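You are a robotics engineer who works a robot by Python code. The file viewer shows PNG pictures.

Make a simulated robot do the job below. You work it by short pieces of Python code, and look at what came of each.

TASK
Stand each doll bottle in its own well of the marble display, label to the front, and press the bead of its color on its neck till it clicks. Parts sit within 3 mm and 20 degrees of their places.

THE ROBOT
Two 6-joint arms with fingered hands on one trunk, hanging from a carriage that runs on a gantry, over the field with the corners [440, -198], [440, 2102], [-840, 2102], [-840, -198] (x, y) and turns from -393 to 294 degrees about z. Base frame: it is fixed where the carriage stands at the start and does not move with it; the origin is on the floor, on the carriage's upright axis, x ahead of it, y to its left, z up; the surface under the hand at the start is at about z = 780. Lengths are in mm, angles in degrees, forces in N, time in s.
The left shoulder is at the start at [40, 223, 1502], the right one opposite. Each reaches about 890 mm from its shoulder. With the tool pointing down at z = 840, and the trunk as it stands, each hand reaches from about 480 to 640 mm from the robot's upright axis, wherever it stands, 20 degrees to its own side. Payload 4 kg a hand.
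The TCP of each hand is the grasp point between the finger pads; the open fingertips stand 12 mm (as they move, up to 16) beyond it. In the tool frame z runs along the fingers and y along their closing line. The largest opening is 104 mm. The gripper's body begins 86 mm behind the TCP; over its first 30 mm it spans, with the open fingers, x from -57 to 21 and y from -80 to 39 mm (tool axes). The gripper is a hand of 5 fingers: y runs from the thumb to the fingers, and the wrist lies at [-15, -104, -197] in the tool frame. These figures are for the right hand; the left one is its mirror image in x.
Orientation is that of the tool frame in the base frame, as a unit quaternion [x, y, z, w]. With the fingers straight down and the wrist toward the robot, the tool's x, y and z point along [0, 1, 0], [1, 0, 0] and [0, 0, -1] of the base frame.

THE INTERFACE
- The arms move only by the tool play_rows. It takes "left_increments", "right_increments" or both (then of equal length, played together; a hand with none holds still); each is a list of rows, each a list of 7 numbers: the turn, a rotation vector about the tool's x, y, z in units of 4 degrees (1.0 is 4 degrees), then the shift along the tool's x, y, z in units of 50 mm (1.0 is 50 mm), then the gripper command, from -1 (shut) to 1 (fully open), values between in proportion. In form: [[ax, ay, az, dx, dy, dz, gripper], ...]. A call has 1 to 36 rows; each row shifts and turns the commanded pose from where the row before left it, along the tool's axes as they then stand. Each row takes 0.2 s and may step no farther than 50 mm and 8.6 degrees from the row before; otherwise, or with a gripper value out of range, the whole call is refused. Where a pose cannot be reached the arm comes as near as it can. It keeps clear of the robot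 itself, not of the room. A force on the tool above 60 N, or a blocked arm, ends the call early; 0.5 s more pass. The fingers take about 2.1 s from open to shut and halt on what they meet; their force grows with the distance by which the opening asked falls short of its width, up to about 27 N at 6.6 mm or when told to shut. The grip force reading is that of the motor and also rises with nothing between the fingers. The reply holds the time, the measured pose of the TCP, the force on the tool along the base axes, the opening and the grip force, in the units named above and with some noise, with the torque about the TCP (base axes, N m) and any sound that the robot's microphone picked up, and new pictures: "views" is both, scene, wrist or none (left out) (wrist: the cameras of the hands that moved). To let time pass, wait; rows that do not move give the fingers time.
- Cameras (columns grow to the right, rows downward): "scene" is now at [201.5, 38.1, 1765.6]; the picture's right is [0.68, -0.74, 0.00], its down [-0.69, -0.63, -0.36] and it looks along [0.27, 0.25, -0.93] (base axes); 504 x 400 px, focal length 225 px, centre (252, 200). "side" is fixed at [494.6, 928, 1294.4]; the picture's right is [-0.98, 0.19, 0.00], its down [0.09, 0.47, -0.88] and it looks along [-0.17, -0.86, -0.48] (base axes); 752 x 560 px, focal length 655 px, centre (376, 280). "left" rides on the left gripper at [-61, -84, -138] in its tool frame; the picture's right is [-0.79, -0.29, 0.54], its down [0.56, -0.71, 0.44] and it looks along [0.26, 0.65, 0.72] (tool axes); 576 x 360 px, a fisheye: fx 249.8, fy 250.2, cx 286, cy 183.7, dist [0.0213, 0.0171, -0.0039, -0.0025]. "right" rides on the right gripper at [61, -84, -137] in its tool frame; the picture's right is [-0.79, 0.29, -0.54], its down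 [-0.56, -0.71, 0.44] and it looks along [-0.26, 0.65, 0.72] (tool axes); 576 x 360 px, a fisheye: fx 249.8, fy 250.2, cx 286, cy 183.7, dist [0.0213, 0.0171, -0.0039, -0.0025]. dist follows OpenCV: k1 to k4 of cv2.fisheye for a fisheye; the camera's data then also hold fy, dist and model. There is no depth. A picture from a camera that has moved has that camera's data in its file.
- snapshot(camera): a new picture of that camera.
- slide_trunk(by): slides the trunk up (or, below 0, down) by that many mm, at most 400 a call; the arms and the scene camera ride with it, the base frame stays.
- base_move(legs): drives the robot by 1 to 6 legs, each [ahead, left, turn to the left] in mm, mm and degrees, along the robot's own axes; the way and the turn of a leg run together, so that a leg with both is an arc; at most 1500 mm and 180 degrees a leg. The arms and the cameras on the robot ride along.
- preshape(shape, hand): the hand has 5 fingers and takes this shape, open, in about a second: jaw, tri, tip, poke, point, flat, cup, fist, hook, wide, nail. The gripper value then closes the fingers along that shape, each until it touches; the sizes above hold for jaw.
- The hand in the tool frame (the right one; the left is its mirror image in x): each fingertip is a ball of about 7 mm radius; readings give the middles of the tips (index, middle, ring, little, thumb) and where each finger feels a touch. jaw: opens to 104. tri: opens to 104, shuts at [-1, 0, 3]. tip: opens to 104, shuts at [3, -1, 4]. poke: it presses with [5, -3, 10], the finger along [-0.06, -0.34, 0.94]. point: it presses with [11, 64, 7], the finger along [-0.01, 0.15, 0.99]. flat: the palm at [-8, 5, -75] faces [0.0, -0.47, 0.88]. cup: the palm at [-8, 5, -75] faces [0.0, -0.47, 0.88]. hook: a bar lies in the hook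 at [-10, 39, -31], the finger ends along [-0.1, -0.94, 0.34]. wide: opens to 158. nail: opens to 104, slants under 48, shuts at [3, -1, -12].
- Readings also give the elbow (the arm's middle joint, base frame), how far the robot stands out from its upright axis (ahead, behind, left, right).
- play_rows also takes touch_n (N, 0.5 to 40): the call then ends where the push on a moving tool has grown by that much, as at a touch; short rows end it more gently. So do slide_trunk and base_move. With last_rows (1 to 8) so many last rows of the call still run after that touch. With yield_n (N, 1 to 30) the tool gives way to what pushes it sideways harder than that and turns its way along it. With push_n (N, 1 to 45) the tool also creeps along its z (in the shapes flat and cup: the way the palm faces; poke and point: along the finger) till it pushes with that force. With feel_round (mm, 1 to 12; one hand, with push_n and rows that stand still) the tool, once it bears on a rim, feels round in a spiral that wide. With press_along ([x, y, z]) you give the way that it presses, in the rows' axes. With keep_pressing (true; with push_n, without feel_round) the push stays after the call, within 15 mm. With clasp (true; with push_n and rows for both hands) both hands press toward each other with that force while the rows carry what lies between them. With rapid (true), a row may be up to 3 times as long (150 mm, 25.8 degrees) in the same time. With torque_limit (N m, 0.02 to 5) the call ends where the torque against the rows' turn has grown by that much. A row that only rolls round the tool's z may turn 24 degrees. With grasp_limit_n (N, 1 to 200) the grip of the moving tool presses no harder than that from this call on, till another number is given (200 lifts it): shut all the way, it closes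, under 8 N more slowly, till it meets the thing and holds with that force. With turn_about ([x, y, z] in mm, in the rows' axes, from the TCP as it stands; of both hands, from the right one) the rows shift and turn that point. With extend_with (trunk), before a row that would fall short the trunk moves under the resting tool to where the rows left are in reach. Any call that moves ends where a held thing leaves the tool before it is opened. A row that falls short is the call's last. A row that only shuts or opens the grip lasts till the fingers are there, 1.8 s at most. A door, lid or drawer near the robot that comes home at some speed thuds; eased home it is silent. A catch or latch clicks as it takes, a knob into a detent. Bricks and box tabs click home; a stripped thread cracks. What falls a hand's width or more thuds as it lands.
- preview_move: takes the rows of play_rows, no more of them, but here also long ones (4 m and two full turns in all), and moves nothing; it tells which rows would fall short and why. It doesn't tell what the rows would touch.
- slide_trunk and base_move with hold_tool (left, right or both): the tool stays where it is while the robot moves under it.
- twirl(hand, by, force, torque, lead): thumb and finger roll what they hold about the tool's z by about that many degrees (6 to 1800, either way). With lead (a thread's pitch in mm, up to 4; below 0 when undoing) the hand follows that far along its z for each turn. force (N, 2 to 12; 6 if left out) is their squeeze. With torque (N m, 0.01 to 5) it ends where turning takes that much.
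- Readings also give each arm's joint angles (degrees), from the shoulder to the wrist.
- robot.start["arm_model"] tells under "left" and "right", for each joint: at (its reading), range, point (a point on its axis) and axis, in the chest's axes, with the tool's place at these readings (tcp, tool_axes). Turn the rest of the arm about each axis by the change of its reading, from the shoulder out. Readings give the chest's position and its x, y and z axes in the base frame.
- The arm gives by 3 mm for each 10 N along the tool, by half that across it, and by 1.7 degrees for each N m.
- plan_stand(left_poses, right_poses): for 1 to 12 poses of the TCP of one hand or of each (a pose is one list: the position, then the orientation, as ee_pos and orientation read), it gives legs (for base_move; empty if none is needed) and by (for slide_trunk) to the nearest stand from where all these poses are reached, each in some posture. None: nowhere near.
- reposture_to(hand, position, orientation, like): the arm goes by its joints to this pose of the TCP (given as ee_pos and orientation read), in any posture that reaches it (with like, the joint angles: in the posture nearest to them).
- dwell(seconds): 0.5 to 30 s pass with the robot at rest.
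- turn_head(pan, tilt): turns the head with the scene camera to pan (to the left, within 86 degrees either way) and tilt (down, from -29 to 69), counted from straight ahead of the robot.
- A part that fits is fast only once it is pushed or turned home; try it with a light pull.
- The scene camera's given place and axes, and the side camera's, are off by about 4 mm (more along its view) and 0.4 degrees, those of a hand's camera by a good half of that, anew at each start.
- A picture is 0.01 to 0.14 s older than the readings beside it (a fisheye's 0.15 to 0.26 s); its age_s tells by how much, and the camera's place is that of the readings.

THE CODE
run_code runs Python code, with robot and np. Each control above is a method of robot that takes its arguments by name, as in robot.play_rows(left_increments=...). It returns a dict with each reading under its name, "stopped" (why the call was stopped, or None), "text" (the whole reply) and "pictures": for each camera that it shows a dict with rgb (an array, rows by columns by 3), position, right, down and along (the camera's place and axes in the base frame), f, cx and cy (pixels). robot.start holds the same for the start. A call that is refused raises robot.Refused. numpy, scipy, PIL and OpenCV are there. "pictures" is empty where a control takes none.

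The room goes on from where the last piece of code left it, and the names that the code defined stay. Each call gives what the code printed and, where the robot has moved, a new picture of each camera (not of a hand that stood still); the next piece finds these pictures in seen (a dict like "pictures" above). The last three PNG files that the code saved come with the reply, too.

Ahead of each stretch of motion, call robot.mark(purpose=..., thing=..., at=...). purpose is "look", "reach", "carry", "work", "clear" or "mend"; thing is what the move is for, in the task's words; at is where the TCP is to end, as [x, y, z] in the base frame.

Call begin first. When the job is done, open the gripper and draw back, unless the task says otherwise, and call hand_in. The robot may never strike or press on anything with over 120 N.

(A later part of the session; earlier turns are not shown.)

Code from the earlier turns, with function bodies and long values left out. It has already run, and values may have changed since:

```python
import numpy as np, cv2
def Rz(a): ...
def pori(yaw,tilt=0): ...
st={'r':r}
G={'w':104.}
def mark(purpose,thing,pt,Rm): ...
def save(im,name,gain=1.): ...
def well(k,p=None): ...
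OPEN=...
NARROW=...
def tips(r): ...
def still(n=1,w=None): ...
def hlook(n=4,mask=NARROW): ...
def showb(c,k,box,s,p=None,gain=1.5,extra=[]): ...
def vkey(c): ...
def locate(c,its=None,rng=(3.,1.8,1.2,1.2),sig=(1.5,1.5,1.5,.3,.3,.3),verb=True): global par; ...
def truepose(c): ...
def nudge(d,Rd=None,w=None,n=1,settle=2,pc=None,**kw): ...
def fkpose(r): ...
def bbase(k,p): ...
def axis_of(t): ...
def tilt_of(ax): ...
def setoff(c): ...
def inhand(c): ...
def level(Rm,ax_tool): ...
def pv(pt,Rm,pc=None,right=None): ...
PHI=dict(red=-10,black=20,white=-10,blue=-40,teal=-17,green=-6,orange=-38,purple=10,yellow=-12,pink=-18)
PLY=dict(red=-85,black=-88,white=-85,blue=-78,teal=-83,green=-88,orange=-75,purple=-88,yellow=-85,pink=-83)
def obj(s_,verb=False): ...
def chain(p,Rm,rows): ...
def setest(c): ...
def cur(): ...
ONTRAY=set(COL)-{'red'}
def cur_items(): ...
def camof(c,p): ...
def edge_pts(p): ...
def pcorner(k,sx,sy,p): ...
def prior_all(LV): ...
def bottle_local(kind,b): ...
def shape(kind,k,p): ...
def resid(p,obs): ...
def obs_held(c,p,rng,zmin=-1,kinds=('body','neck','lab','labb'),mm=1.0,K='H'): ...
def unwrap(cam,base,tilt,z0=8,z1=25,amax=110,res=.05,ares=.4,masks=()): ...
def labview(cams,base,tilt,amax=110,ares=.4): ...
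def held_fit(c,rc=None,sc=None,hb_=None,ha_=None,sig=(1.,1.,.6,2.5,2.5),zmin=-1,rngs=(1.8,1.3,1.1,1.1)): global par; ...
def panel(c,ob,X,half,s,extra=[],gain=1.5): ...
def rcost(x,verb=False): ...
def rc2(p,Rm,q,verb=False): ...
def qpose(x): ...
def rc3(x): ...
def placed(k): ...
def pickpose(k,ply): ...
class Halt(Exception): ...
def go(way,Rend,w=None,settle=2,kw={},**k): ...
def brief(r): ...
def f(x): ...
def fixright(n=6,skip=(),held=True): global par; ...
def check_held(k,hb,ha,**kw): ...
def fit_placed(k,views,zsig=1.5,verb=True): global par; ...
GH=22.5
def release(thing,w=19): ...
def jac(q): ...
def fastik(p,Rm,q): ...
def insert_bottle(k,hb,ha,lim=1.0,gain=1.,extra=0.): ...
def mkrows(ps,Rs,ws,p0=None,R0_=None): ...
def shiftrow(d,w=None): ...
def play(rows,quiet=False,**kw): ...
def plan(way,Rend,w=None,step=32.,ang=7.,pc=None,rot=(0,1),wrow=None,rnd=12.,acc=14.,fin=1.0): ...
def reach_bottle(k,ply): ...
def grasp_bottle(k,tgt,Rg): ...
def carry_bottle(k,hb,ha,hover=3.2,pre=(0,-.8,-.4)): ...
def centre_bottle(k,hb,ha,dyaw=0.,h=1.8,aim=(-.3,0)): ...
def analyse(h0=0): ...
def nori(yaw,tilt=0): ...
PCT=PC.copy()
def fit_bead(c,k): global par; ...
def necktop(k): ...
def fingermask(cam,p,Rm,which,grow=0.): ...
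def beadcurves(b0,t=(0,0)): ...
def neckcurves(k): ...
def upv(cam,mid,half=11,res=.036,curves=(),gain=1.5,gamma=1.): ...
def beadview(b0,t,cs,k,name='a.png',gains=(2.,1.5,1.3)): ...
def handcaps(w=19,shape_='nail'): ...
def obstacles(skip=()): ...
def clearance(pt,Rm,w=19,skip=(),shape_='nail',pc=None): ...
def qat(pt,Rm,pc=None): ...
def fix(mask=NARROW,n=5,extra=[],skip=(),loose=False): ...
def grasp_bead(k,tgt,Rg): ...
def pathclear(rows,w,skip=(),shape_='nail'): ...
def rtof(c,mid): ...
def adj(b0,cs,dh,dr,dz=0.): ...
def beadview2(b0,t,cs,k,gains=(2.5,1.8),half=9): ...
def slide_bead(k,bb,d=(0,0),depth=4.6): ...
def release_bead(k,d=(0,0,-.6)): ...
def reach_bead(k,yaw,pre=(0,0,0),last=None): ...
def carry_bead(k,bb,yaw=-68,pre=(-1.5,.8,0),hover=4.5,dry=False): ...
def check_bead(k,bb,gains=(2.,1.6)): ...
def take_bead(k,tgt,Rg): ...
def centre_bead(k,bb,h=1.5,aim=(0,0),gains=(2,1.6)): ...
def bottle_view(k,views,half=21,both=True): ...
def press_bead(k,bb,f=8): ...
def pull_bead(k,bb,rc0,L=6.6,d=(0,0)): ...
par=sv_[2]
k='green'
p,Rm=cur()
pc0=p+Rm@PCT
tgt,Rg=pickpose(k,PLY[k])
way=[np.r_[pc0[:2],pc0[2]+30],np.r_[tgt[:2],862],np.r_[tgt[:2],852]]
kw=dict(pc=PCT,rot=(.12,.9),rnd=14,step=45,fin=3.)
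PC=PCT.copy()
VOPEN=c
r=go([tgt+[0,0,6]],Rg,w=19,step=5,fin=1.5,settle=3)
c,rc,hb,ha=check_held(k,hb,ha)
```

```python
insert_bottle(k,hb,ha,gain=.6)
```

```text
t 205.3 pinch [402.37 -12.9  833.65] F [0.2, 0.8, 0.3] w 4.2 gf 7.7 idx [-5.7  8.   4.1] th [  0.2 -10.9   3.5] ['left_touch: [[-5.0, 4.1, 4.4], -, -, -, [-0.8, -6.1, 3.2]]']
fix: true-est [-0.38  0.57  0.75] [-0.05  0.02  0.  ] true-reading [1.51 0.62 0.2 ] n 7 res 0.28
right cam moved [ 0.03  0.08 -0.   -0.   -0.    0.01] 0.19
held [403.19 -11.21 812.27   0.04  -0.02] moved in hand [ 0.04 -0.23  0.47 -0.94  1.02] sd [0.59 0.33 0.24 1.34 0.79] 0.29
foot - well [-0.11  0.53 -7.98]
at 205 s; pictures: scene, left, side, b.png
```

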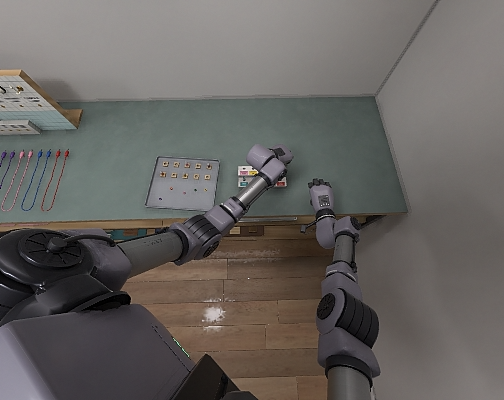

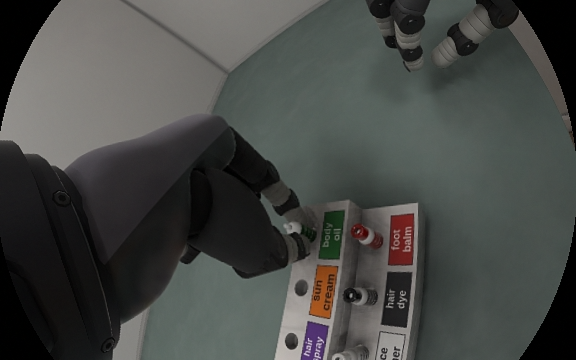

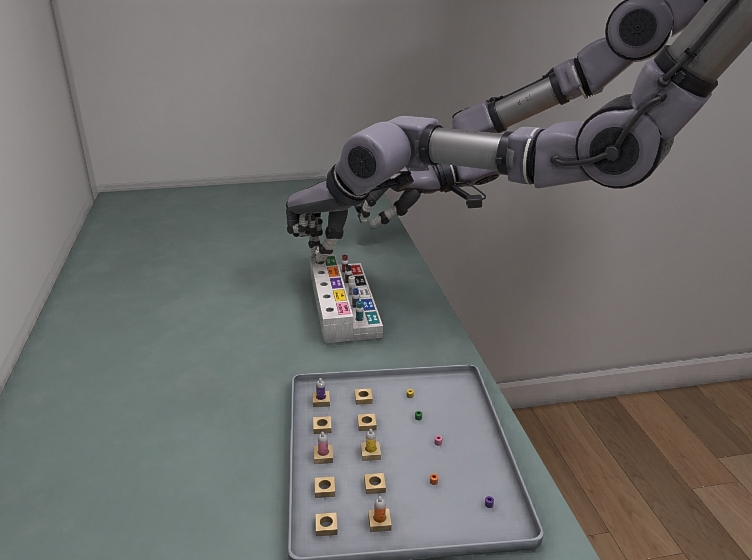

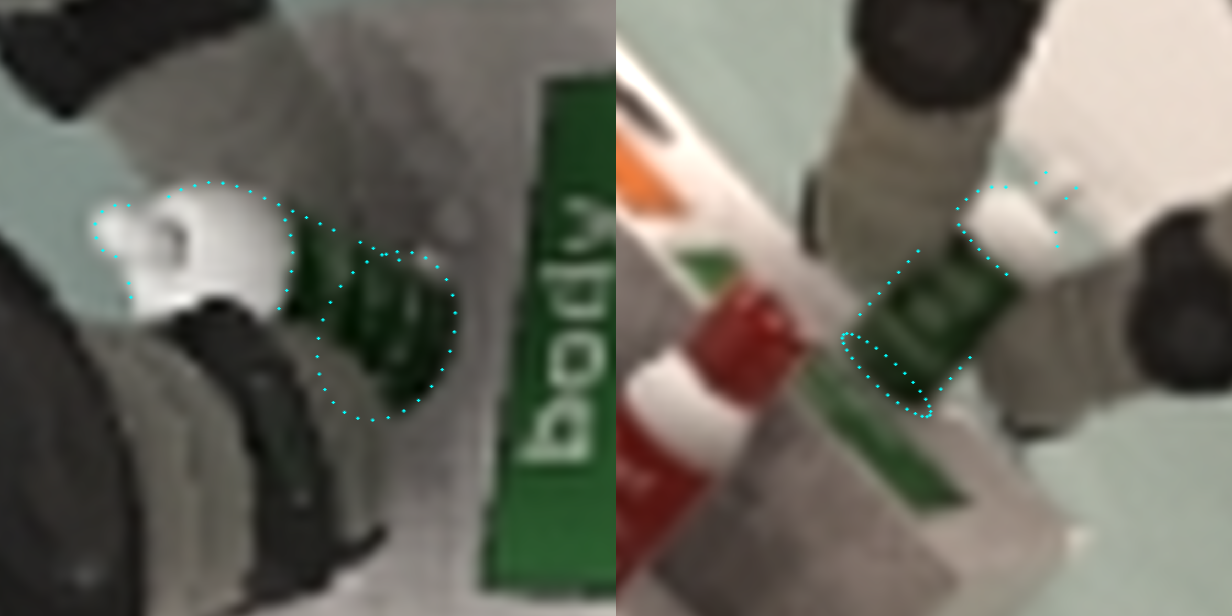

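```python
def set_release(k,dz):
    if dz>.4:
        r=play([shiftrow((0,0,-dz))]+still(1))
        if r['stopped']: raise Halt(r['stopped'])
    release(k+" doll bottle"); placed(k)
    rc=fixright(5,skip=[k]); ob=fit_placed(k,[rc])
    save(np.hstack([bottle_view(k,[rc]),np.vstack(labview([camof(rc,par)],*bbase(k,par))+[np.zeros((220,551,3),np.uint8)])]),'b.png')
set_release(k,1.2)
k='orange'
tgt,Rg,c=reach_bottle(k,PLY[k])
```

```text
t 205.8 pinch [402.67 -13.1  833.45] F [-0.2, 0.0, 1.4] w 4.2 gf 7.6 idx [-5.7  8.   4.1] th [  0.2 -10.9   3.5] ['left_touch: [[-5.3, 3.9, 3.8], -, -, -, [-0.9, -5.8, 3.7]]']
t 207.5 pinch [403.27 -11.4  833.15] F [0.0, -0.1, 0.5] w 21.9 gf 0.1 idx [-6.8 16.1  4.5] th [  0.  -20.9   3.2] ['left_mean force: [0.08, -0.24, 1.0]', 'left_touch: [-, -, -, -, [-4.2, -24.5, 12.0]]']
right cam moved [ 0.01 -0.12  0.07 -0.   -0.01 -0.  ] 0.21
Traceback (most recent call last):
  File "code120", line 6, in set_release
    rc=fixright(5,skip=[k]); ob=fit_placed(k,[rc])
                                ~~~~~~~~~~^^^^^^^^
  File "code54", line 10, in fit_placed
    par,sv,e=gn(par,ob,{'H':(H0,[.3,.3,zsig,1,1])})
             ~~^^^^^^^^^^^^^^^^^^^^^^^^^^^^^^^^^^^^
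  File "code21", line 102, in gn
    r0=F(x); Jm=np.stack([(F(x+np.eye(len(x))[i]*1e-3)-r0)/1e-3 for i in range(len(x))],1); dx=np.zeros(len(x))
  File "code21", line 101, in <lambda>
    F=lambda x:np.concatenate(resid(unpack(x,p,keys),obs))
               ~~~~~~~~~~~~~~^^^^^^^^^^^^^^^^^^^^^^^^^^^^^
ValueError: need at least one array to concatenate
at 208 s; pictures: scene, left, side
```

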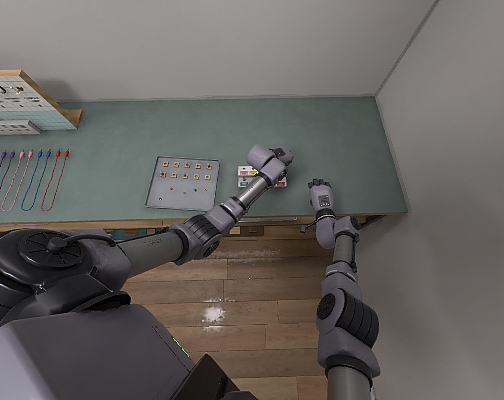

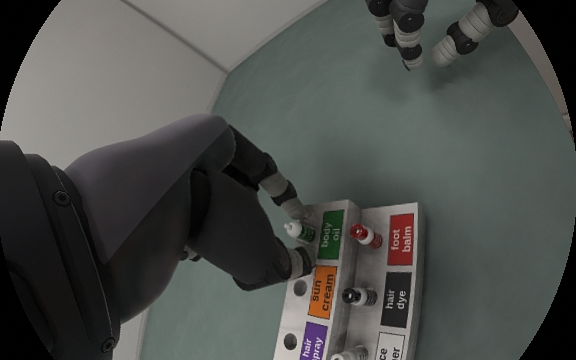

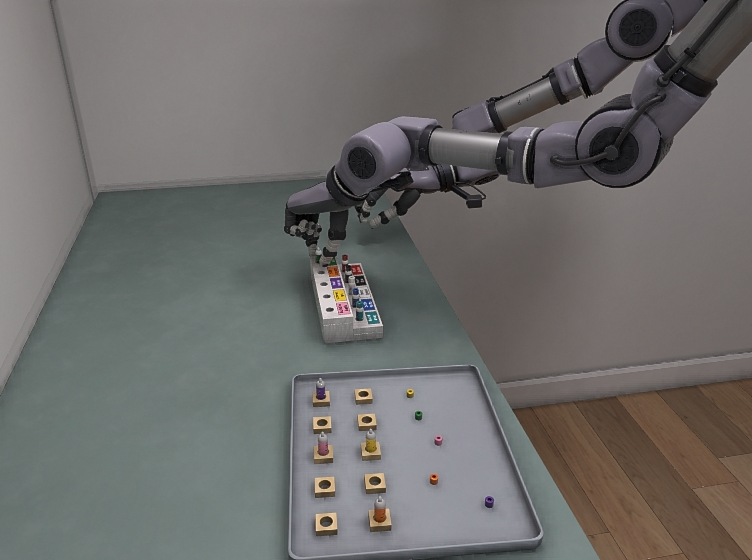

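```python
rc=fixright(5,skip=[k]); rc['hmask']=[]
c=fix(NARROW,5,skip=[('well',k)])
rc2=dict(rc); rc2['mask']=[]; rc2['hmask']=[]
try: ob=fit_placed(k,[rc2,c])
except Exception as e: print(e)
save(np.hstack([bottle_view(k,[rc]),np.vstack(labview([camof(rc,par)],*bbase(k,par))+[np.zeros((220,551,3),np.uint8)])]),'b.png')
print(cur()[0]+cur()[1]@PC-well(k))
for tl in (10,6,3):
    for ply in (-72,-66):
        t2=well('orange')+[0,0,GH-9.27]; R2=pori(ply,tl); H_=handcaps(16.5,'tip'); X=t2-R2@PCT+H_[:,:3]@R2.T
        t_=bbase('orange',par)[0]+[0,0,GH]; R_=pori(ply+PHI['orange']+.9,tl)
        print(tl,ply,clearance(t2,R2,16.5,[],'tip',PCT),round((X[:,2]-H_[:,3]).min()-820.25,1),qat(t2,R2,PCT),qat(t_,R_,PCT))
```

```text
right cam moved [-0.02 -0.02  0.   -0.   -0.    0.  ] 0.21
fix: true-est [ 0.04 -0.24  0.12] [-0.02  0.02  0.  ] true-reading [ 0.65 -1.11 -0.38] n 10 res 0.27
green base-well [-0.07  0.16 -9.05] tilt [-0.66  0.3 ] sd [0.25 0.2  0.21 0.64 0.5 ] 0.2
[ 0.62 -0.79 12.52]
10 -72 (np.float64(5.4), 'green') 4.9 (array([ 18.,   2.,  71.,   6., -46., -19.]), np.float64(0.0)) (array([ -16.,   58.,   57.,  122.,  -53., -110.]), np.float64(0.0))
10 -66 (np.float64(7.0), 'green') 4.9 (array([ 18.,   1.,  70.,  -2., -45., -10.]), np.float64(0.0)) (array([ -20.,   60.,   62.,  125.,  -46., -105.]), np.float64(0.0))
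6 -72 (np.float64(5.9), 'green') 5.0 (array([ 19.,   4.,  70.,  11., -49., -20.]), np.float64(0.0)) (array([ -11.,   57.,   55.,  116.,  -58., -105.]), np.float64(0.0))
6 -66 (np.float64(7.7), 'green') 5.0 (array([ 19.,   2.,  70.,   4., -48., -11.]), np.float64(0.0)) (array([ -16.,   59.,   59.,  120.,  -51., -101.]), np.float64(0.0))
3 -72 (np.float64(6.2), 'green') 5.0 (array([ 20.,   5.,  69.,  15., -51., -20.]), np.float64(0.0)) (array([  -8.,   56.,   52.,  112.,  -62., -103.]), np.float64(0.0))
3 -66 (np.float64(8.1), 'green') 5.0 (array([ 20.,   4.,  69.,   8., -49., -11.]), np.float64(0.0)) (array([-13.,  58.,  56., 116., -55., -98.]), np.float64(0.0))
at 208 s; pictures: b.png
```

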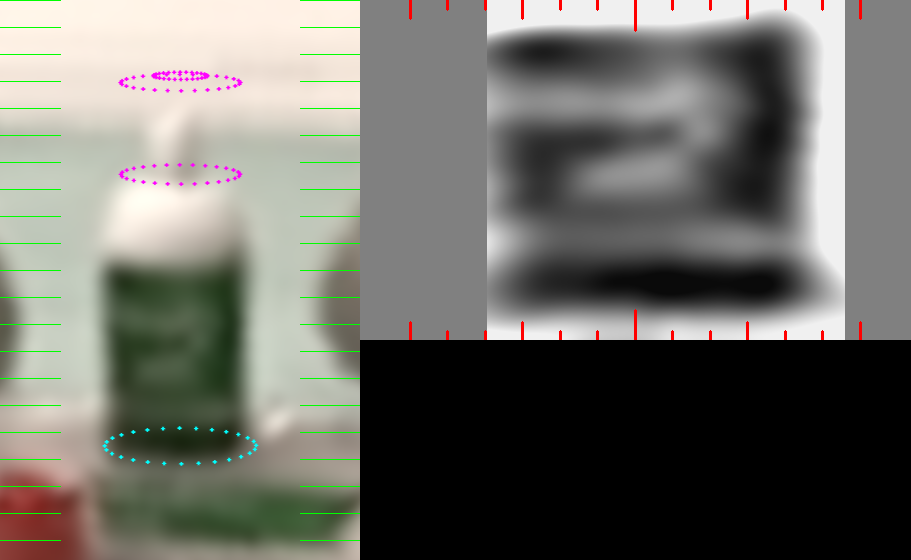

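```python
TILT=5
def pickpose(k,ply): return bbase(k,par)[0]+[0,0,GH],pori(ply+PHI[k]+.9,TILT)
def reach_bottle(k,ply,pre=(1.5,0,0)):
    p,Rm=cur(); pc0=p+Rm@PC; tgt,Rg=pickpose(k,ply)
    top=max(pc0[2]+36,850)
    way=[np.r_[pc0[:2],top],np.r_[tgt[:2],850],tgt+[0,0,6]+pre]; kw=dict(rot=(.12,.85),rnd=14,step=45,fin=1.5)
    cl=pathclear(plan(way,Rg,**kw),19,[('bottle',k)],'tip'); print('clear',[x for x in cl if x[0]<7])
    if min(x[0] for x in cl)<2: raise Halt('clearance')
    mark("reach",k+" doll bottle",tgt,Rg)
    r=go(way,Rg,settle=3,**kw)
    c=fix(NARROW,5); print('pinch - target',cur()[0]+cur()[1]@PC-tgt)
    save(np.hstack([showb(c,k,(265,190,345,275),8),np.vstack(labview([camof(c,par)],*bbase(k,par))+[np.zeros((340,551,3),np.uint8)])]),'c.png')
    return tgt,Rg,c
k='orange'
tgt,Rg,c=reach_bottle(k,PLY[k])
```

```text
clear [(np.float64(2.6), 'green')]
t 211.8 pinch [402.22 487.86 811.6 ] F [0.6, -0.2, 0.0] w 17.9 gf 0.0 idx [-6.8 16.1  4.5] th [  0.4 -18.1   3.5] ['left_mean force: [0.35, 0.21, -0.14]']
   rows 21 reading-est [-3.45 -1.51  0.07]
fix: true-est [-3.43 -0.31 -0.82] [ 0.27 -0.21  0.27] true-reading [ 0.02  1.2  -0.89] n 43 res 0.18
pinch - target [-1.92 -0.31  5.17]
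at 212 s; pictures: scene, left, side, c.png
```

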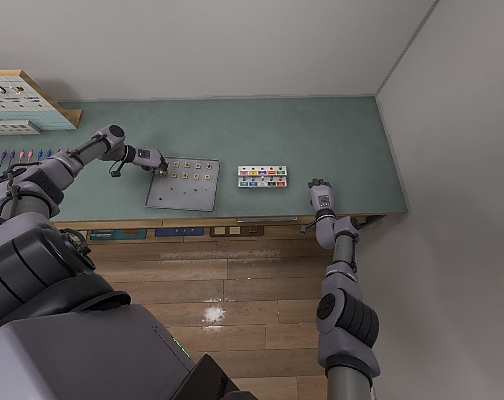

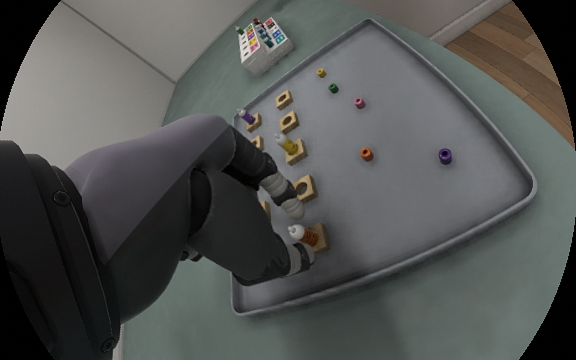

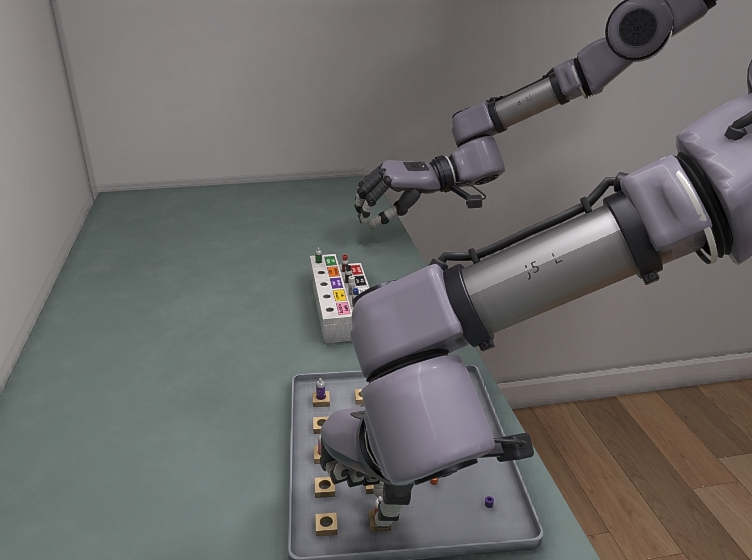

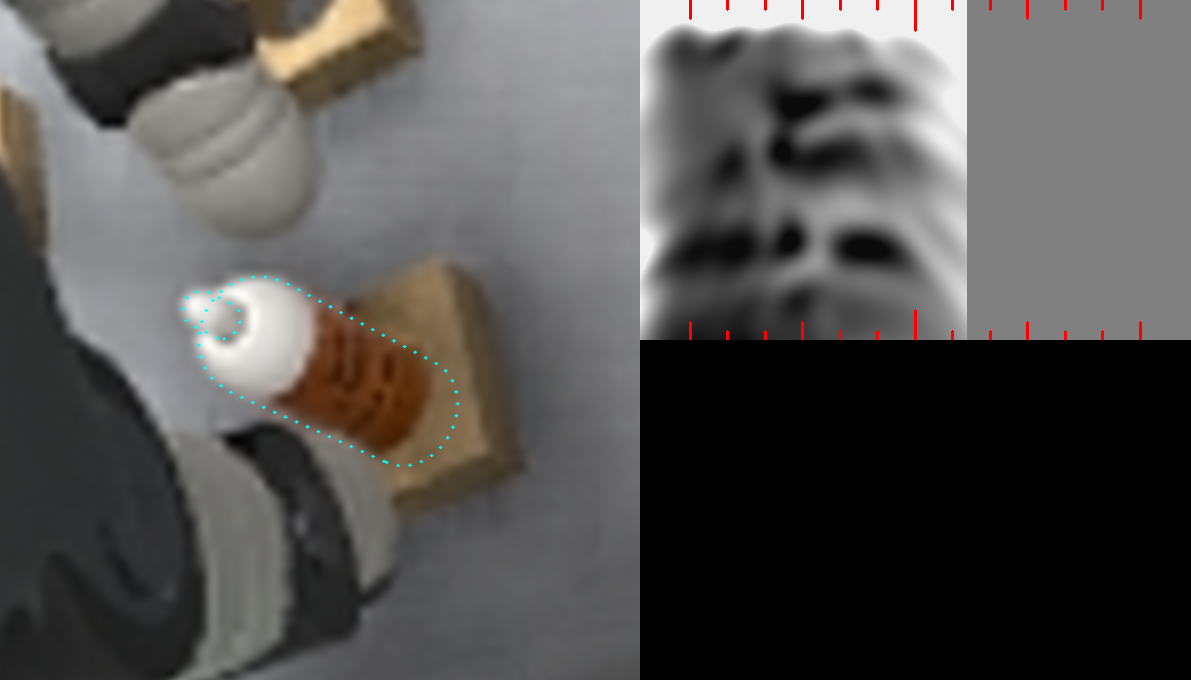

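```python
PHI['orange']=-36
def carry_bottle(k,hb,ha,hover=3.2,pre=(0,-.8,-.4)):
    p,Rm=cur(); w_=well(k)+pre; Rp=Rz(-.9-PHI[k])@level(Rm,ha); b0=p+Rm@hb
    ONTRAY.discard(k); top=858
    way=[np.r_[b0[:2],832],np.r_[w_[:2],top+3],w_+[0,0,hover]]; kw=dict(pc=hb,rot=(.15,.85),rnd=14,step=45,fin=.8)
    cl=pathclear(plan(way,Rp,**kw),5,[('bottle',k)],'tip'); print('clear',min(cl,key=lambda x:x[0]))
    if min(x[0] for x in cl)<2: raise Halt('clearance')
    mark("carry",k+" doll bottle",well(k)+[0,0,GH-9],Rp)
    r=go(way,Rp,settle=3,**kw)
hb,ha=grasp_bottle(k,tgt,Rg)
carry_bottle(k,hb,ha,pre=(-1.6,-.9,0))
c,rc,hb,ha=check_held(k,hb,ha)
```

```text
t 214.0 pinch [406.22 489.76 806.5 ] F [-0.5, -0.6, 0.2] w 7.0 gf 7.5 idx [-6.2  7.5  4.5] th [  1.5 -11.    3.2] ['left_mean force: [-0.2, -0.06, 0.1]', 'left_touch: [[-3.4, 3.6, 3.0], -, -, -, [-0.7, -6.2, 3.4]]']
clear (np.float64(14.4), 'green')
t 218.3 pinch [404.91  24.55 847.22] F [-0.2, -0.4, 0.0] w 4.6 gf 8.2 idx [-6.7  9.4  4.6] th [ -0.6 -10.7   3.5] ['left_mean force: [0.09, -0.41, -0.13]', 'left_touch: [[-5.6, 3.8, 4.2], -, -, -, [-2.2, -7.1, 3.0]]']
   rows 21 reading-est [ 2.62 -0.84  1.26]
fix: true-est [ 4.03 -0.49  0.27] [-0.27  0.17 -0.27] true-reading [ 1.41  0.35 -0.99] n 11 res 0.22
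right cam moved [-0.07  0.04 -0.01 -0.    0.    0.  ] 0.2
held [406.33  25.59 823.12   0.81   0.11] moved in hand [ 0.09  0.82 -0.62  0.64 -0.16] sd [0.26 0.18 0.17 0.73 0.51] 0.25
foot - well [ 2.43 -0.68  2.87]
at 218 s; pictures: scene, left, side, a.png
```

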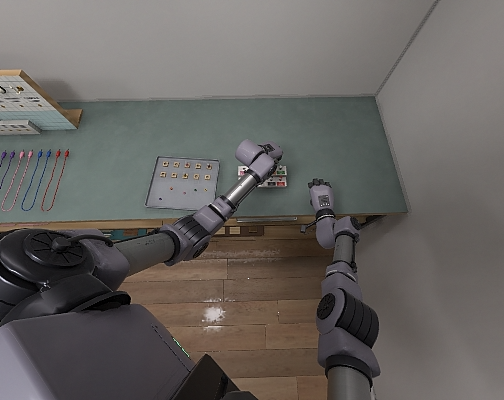

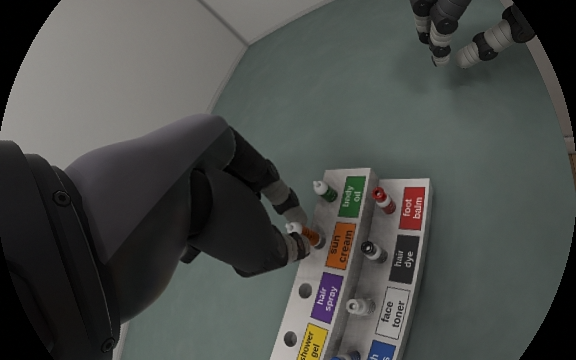

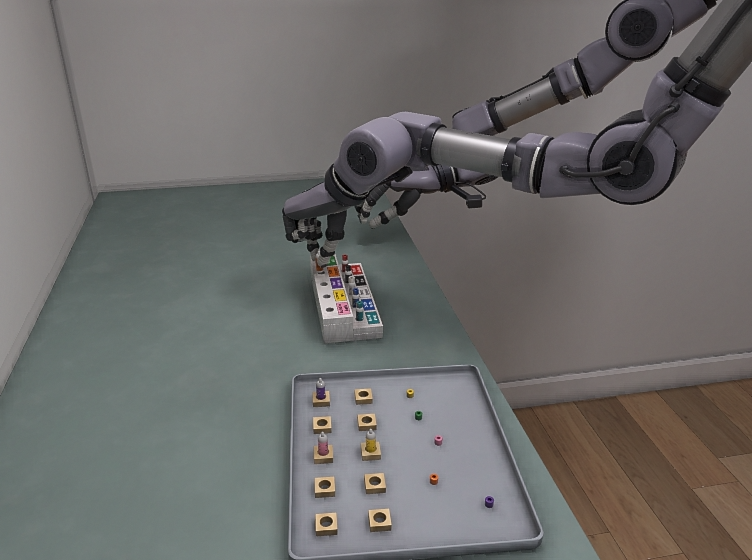

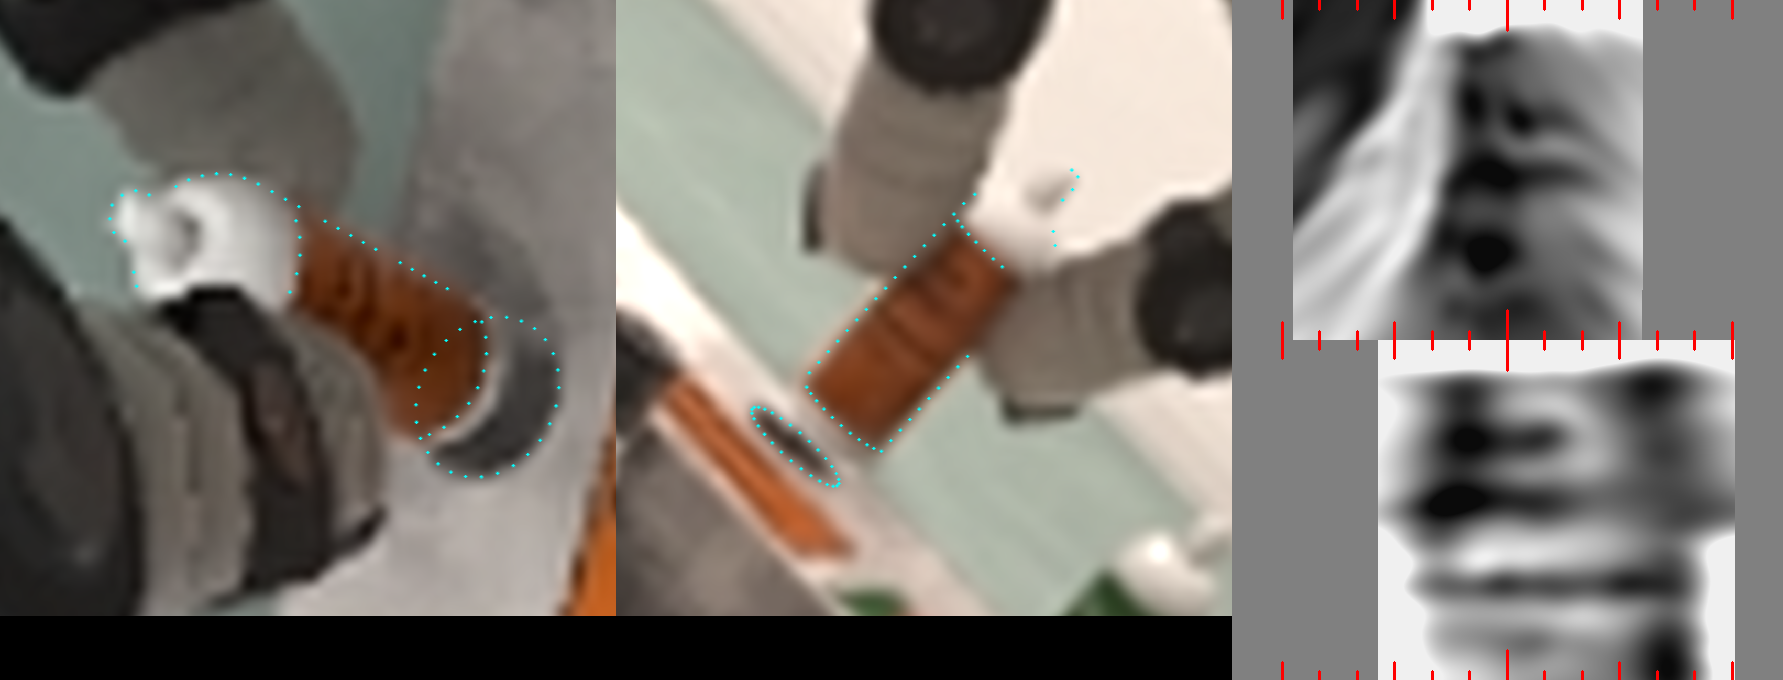

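```python
c,rc,hb,ha=centre_bottle(k,hb,ha,h=2.2,aim=(.5,-.1))
```

```text
t 219.6 pinch [402.61  25.35 843.62] F [0.5, 0.2, -0.1] w 4.6 gf 7.6 idx [-6.7  9.4  4.6] th [ -0.6 -10.7   3.5] ['left_mean force: [-0.34, -0.04, 0.26]', 'left_touch: [[-5.2, 4.1, 4.7], -, -, -, [-2.8, -5.8, 2.5]]']
   rows 6 reading-est [-1.78 -0.12 -1.94]
fix: true-est [-0.06  0.53 -0.59] [-0.02 -0.01 -0.03] true-reading [1.71 0.65 1.35] n 11 res 0.22
right cam moved [-0.04  0.02 -0.01  0.    0.    0.  ] 0.19
held [404.3   26.75 822.     0.67   0.11] moved in hand [-0.03  0.06  0.14 -0.13 -0.01] sd [0.23 0.16 0.17 0.67 0.47] 0.26
foot - well [0.41 0.48 1.75]
at 220 s; pictures: scene, side, a.png
```

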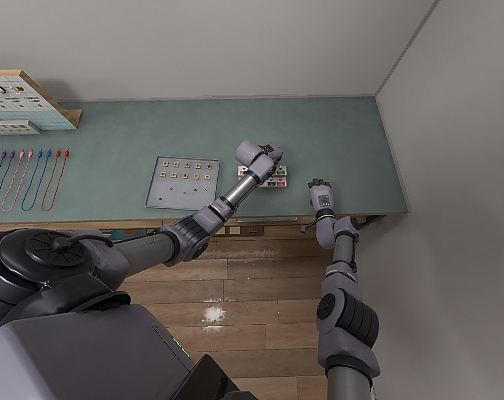

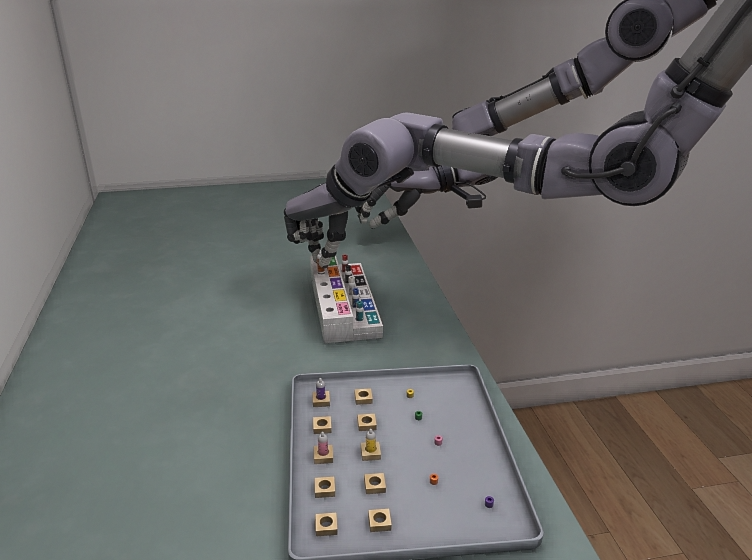

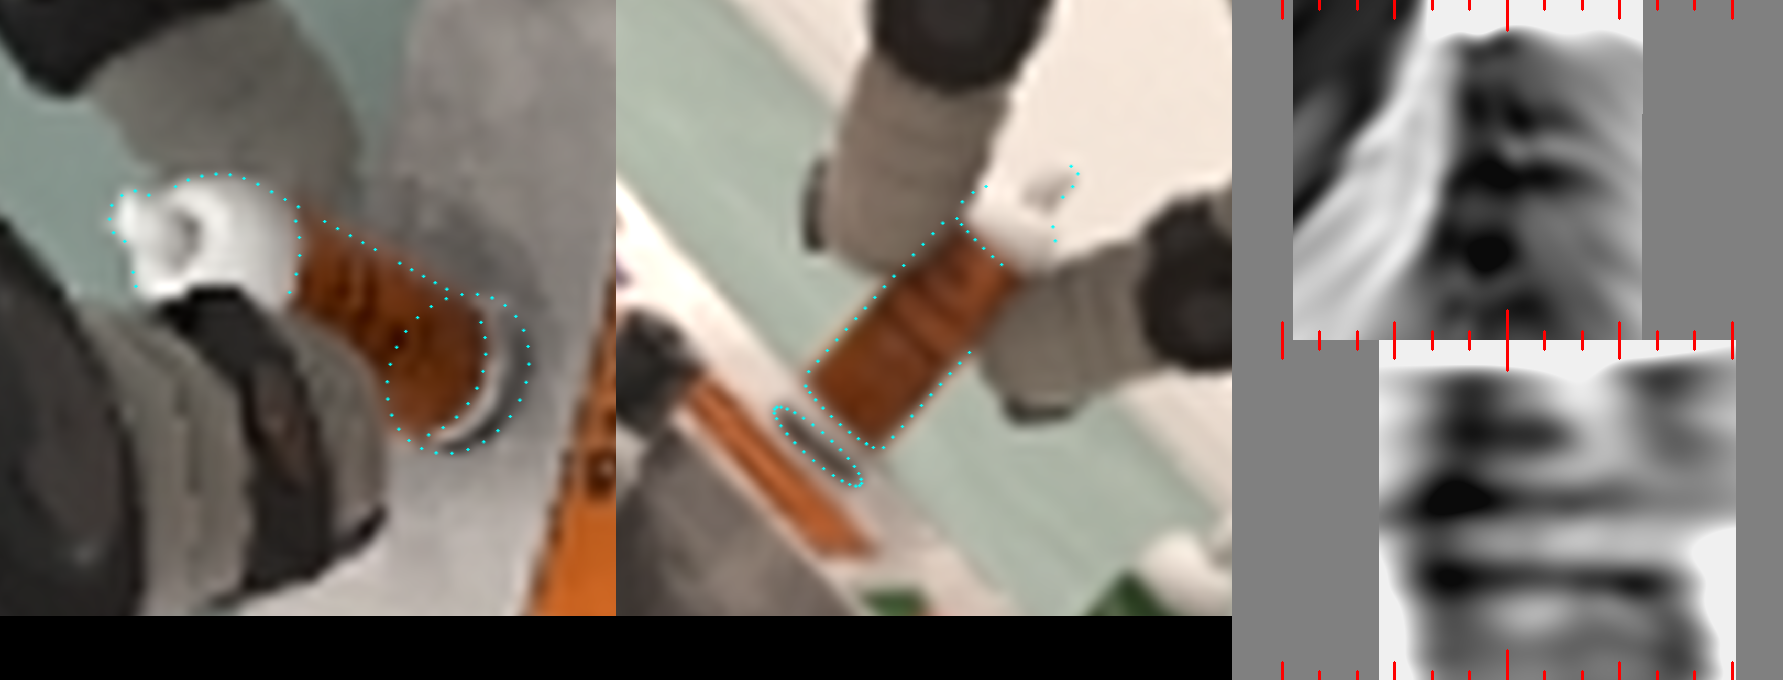

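```python
insert_bottle(k,hb,ha,gain=.7,extra=.5)
```

```text
t 221.4 pinch [402.02  25.23 833.52] F [0.7, 0.7, -0.6] w 4.6 gf 8.2 idx [-6.7  9.4  4.6] th [ -0.6 -10.7   3.5] ['left_touch: [[-5.5, 3.5, 4.7], -, -, -, [-1.9, -5.7, 2.8]]']
fix: true-est [-0.31 -0.52  1.19] [-0.03 -0.03 -0.  ] true-reading [ 1.71 -0.1   1.19] n 11 res 0.25
right cam moved [-0.01 -0.13 -0.09  0.01  0.   -0.  ] 0.2
held [404.05  25.92 811.87  -0.59   0.18] moved in hand [ 0.33  0.04  0.14 -1.22  0.03] sd [0.6  0.38 0.25 1.41 0.92] 0.27
foot - well [ 0.16 -0.35 -8.38]
at 221 s; pictures: scene, left, side, b.png
```

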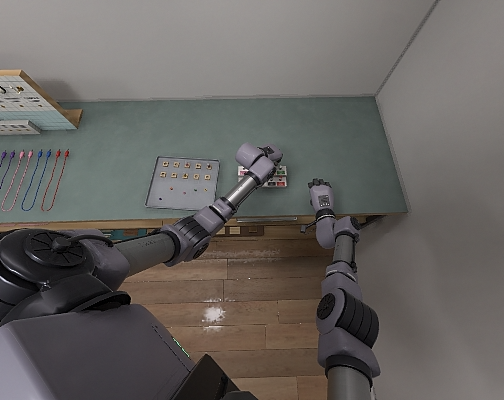

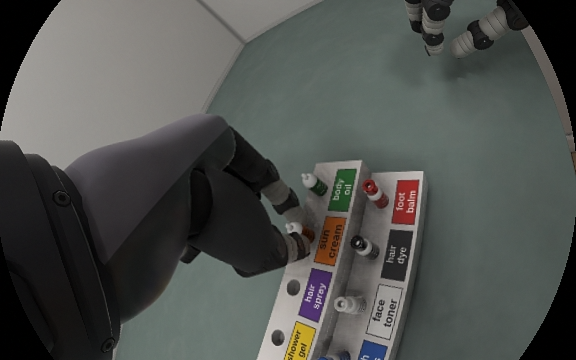

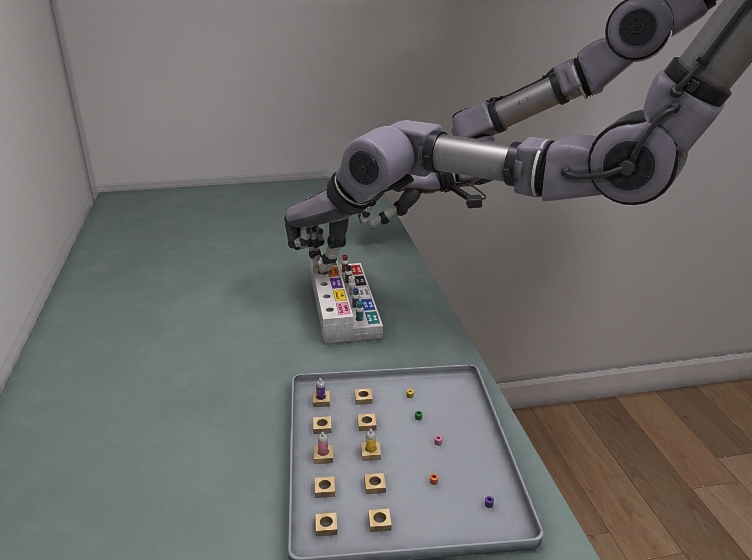

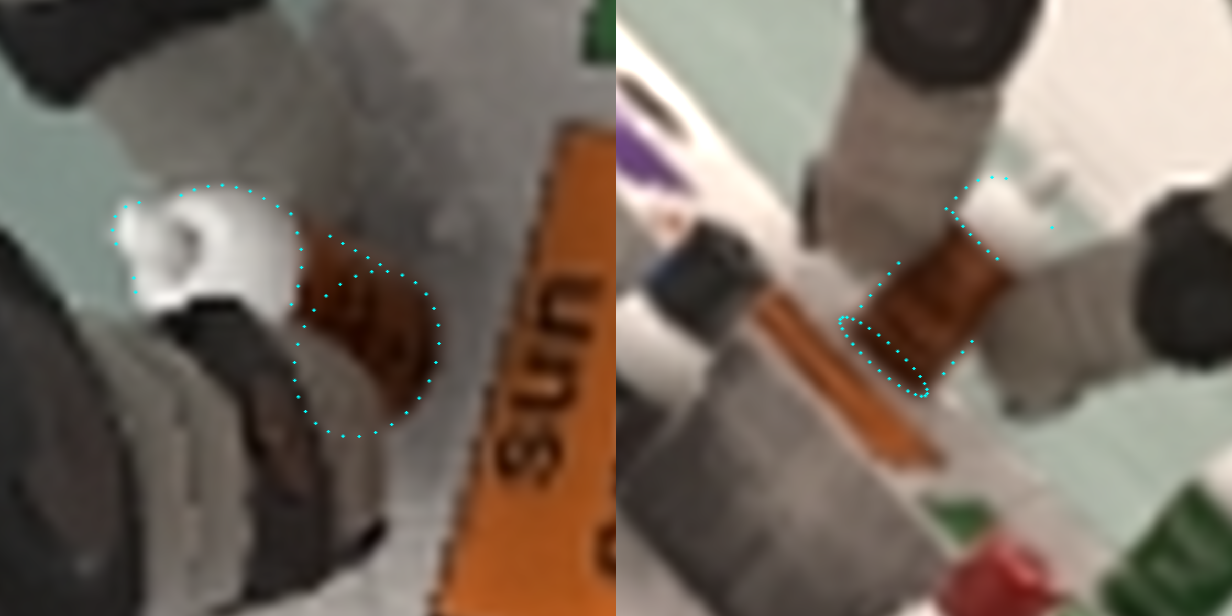

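```python
def let_go(k,w=17):
    release(k+" doll bottle",w); placed(k)
    rc=fixright(5,skip=[k]); c=fix(NARROW,4,skip=[('well',k)])
    rc2=dict(rc); rc2['mask']=[]; rc2['hmask']=[]
    try: fit_placed(k,[rc2,c])
    except Exception as e: print(e)
    save(np.hstack([bottle_view(k,[rc]),np.vstack(labview([camof(rc,par)],*bbase(k,par))+[np.zeros((220,551,3),np.uint8)])]),'b.png')
let_go(k)
k='purple'
tgt,Rg,c=reach_bottle(k,PLY[k],pre=(1.2,0,0))
```

```text
t 222.9 pinch [401.81  25.14 833.32] F [-0.5, 1.0, -0.2] w 15.2 gf 0.1 idx [-7.7 15.3  4. ] th [  0. -17.   3.] ['left_mean force: [0.01, -0.02, 0.19]']
right cam moved [ 0.01  0.07  0.1   0.    0.   -0.  ] 0.19
fix: true-est [-0.17 -0.06 -1.03] [-0.1  -0.03 -0.08] true-reading [ 1.74 -0.06  0.37] n 14 res 0.27
orange base-well [ 0.03 -0.22 -9.1 ] tilt [-0.39 -0.6 ] sd [0.24 0.2  0.21 0.63 0.51] 0.26
clear [(np.float64(2.7), 'orange')]
t 226.3 pinch [437.08 291.95 811.79] F [-0.1, -0.6, 0.2] w 15.1 gf 0.0 idx [-7.7 15.3  4. ] th [  0. -17.   3.] ['left_mean force: [-0.04, 0.31, -0.08]']
   rows 16 reading-est [-1.84 -1.04  0.27]
fix: true-est [-1.84 -0.49  0.96] [ 0.15 -0.39  0.61] true-reading [-0.    0.55  0.7 ] n 21 res 0.23
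pinch - target [-0.6  -0.52  6.94]
at 226 s; pictures: scene, left, side, b.png, c.png
```

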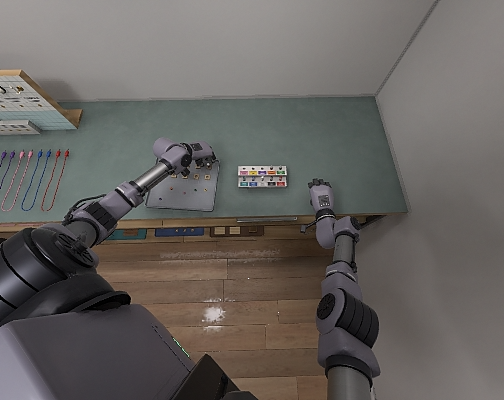

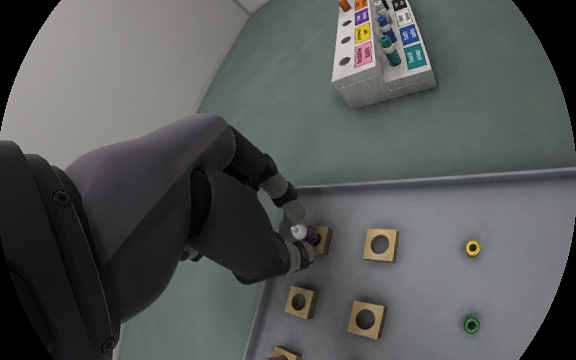

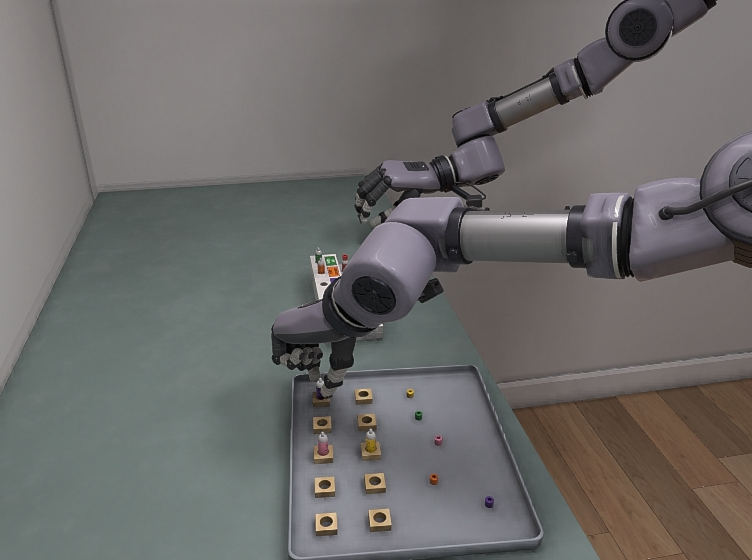

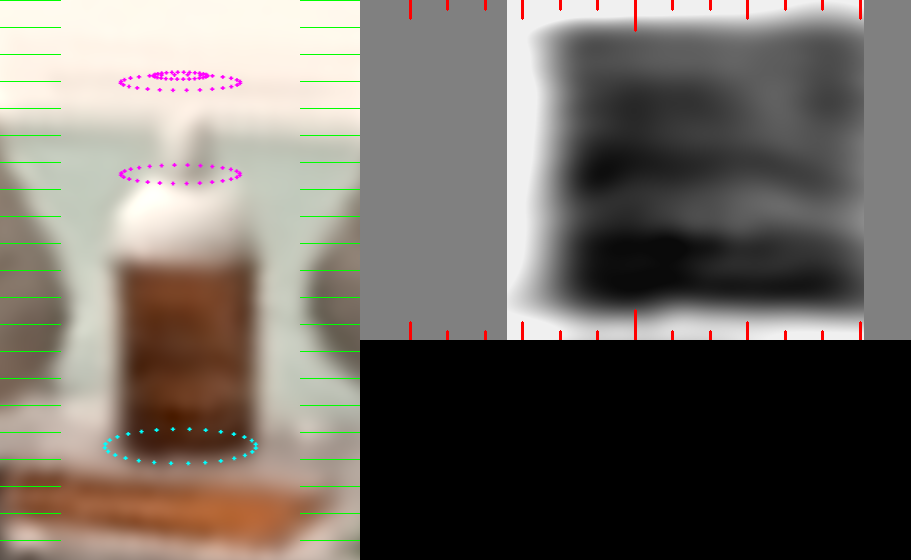

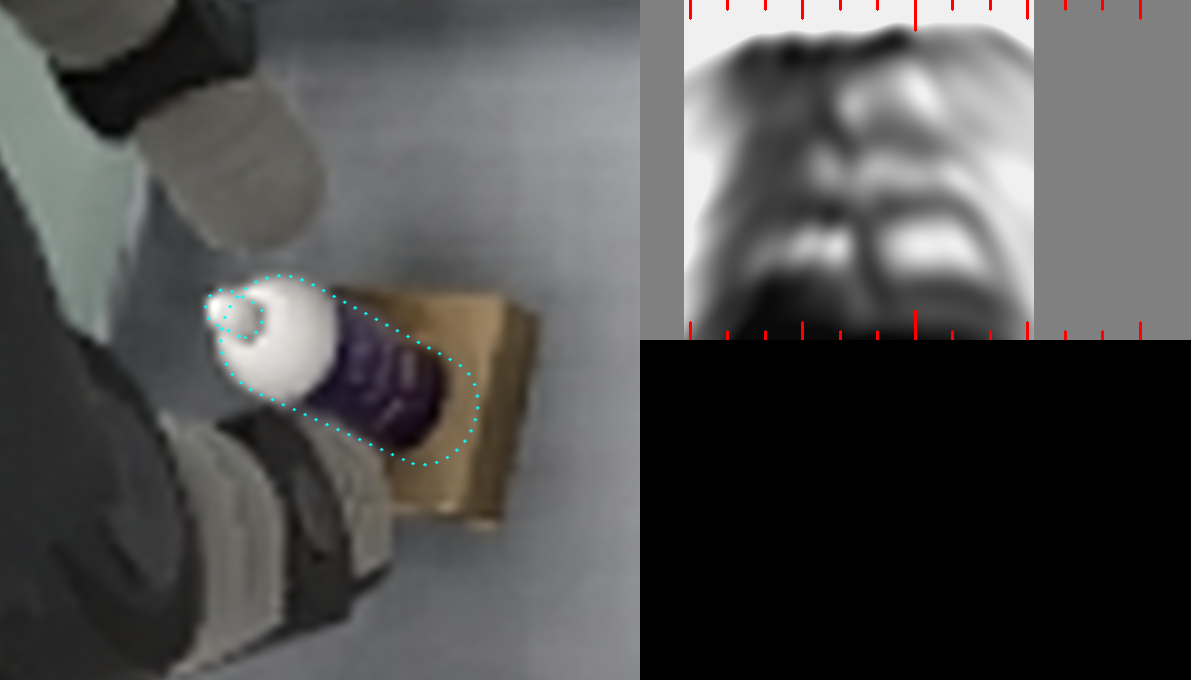

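```python
print({n:v for n,v in par.items() if 'tray' in n or 'rim' in n})
hb,ha=grasp_bottle(k,tgt,Rg)
carry_bottle(k,hb,ha,pre=(-1.4,-.5,0))
c,rc,hb,ha=check_held(k,hb,ha)
```

```text
{'tray': array([442.17, 341.04,  -5.49, 790.18,  48.  ,  52.01,  10.19])}
t 228.4 pinch [437.63 293.58 805.42] F [-0.2, -0.4, 0.2] w 6.0 gf 8.0 idx [-5.5  8.7  3.5] th [  0.6 -10.1   3.1] ['left_mean force: [-0.12, 0.1, -0.05]', 'left_touch: [[-4.6, 4.9, 4.0], -, -, -, [-0.9, -6.2, 3.2]]']
clear (np.float64(15.1), 'orange')
t 231.7 pinch [404.44  65.19 844.32] F [-0.1, -0.7, 0.2] w 6.3 gf 8.1 idx [-5.5  8.7  3.5] th [  0.6 -10.1   3.1] ['left_mean force: [-0.36, -0.62, -0.31]', 'left_touch: [[-5.4, 3.6, 4.7], -, -, -, [-1.1, -6.0, 3.0]]']
   rows 16 reading-est [ 1.36  1.41 -1.64]
fix: true-est [ 2.    0.84 -1.6 ] [-0.18  0.21 -0.16] true-reading [ 0.64 -0.57  0.04] n 16 res 0.26
right cam moved [-0.03  0.06  0.03 -0.    0.    0.  ] 0.21
held [404.38  65.65 823.03   1.26  -0.48] moved in hand [-0.61  1.11  1.17  1.05 -0.66] sd [0.23 0.17 0.18 0.65 0.47] 0.2
foot - well [-0.11  1.38  2.78]
at 232 s; pictures: scene, left, side, a.png
```

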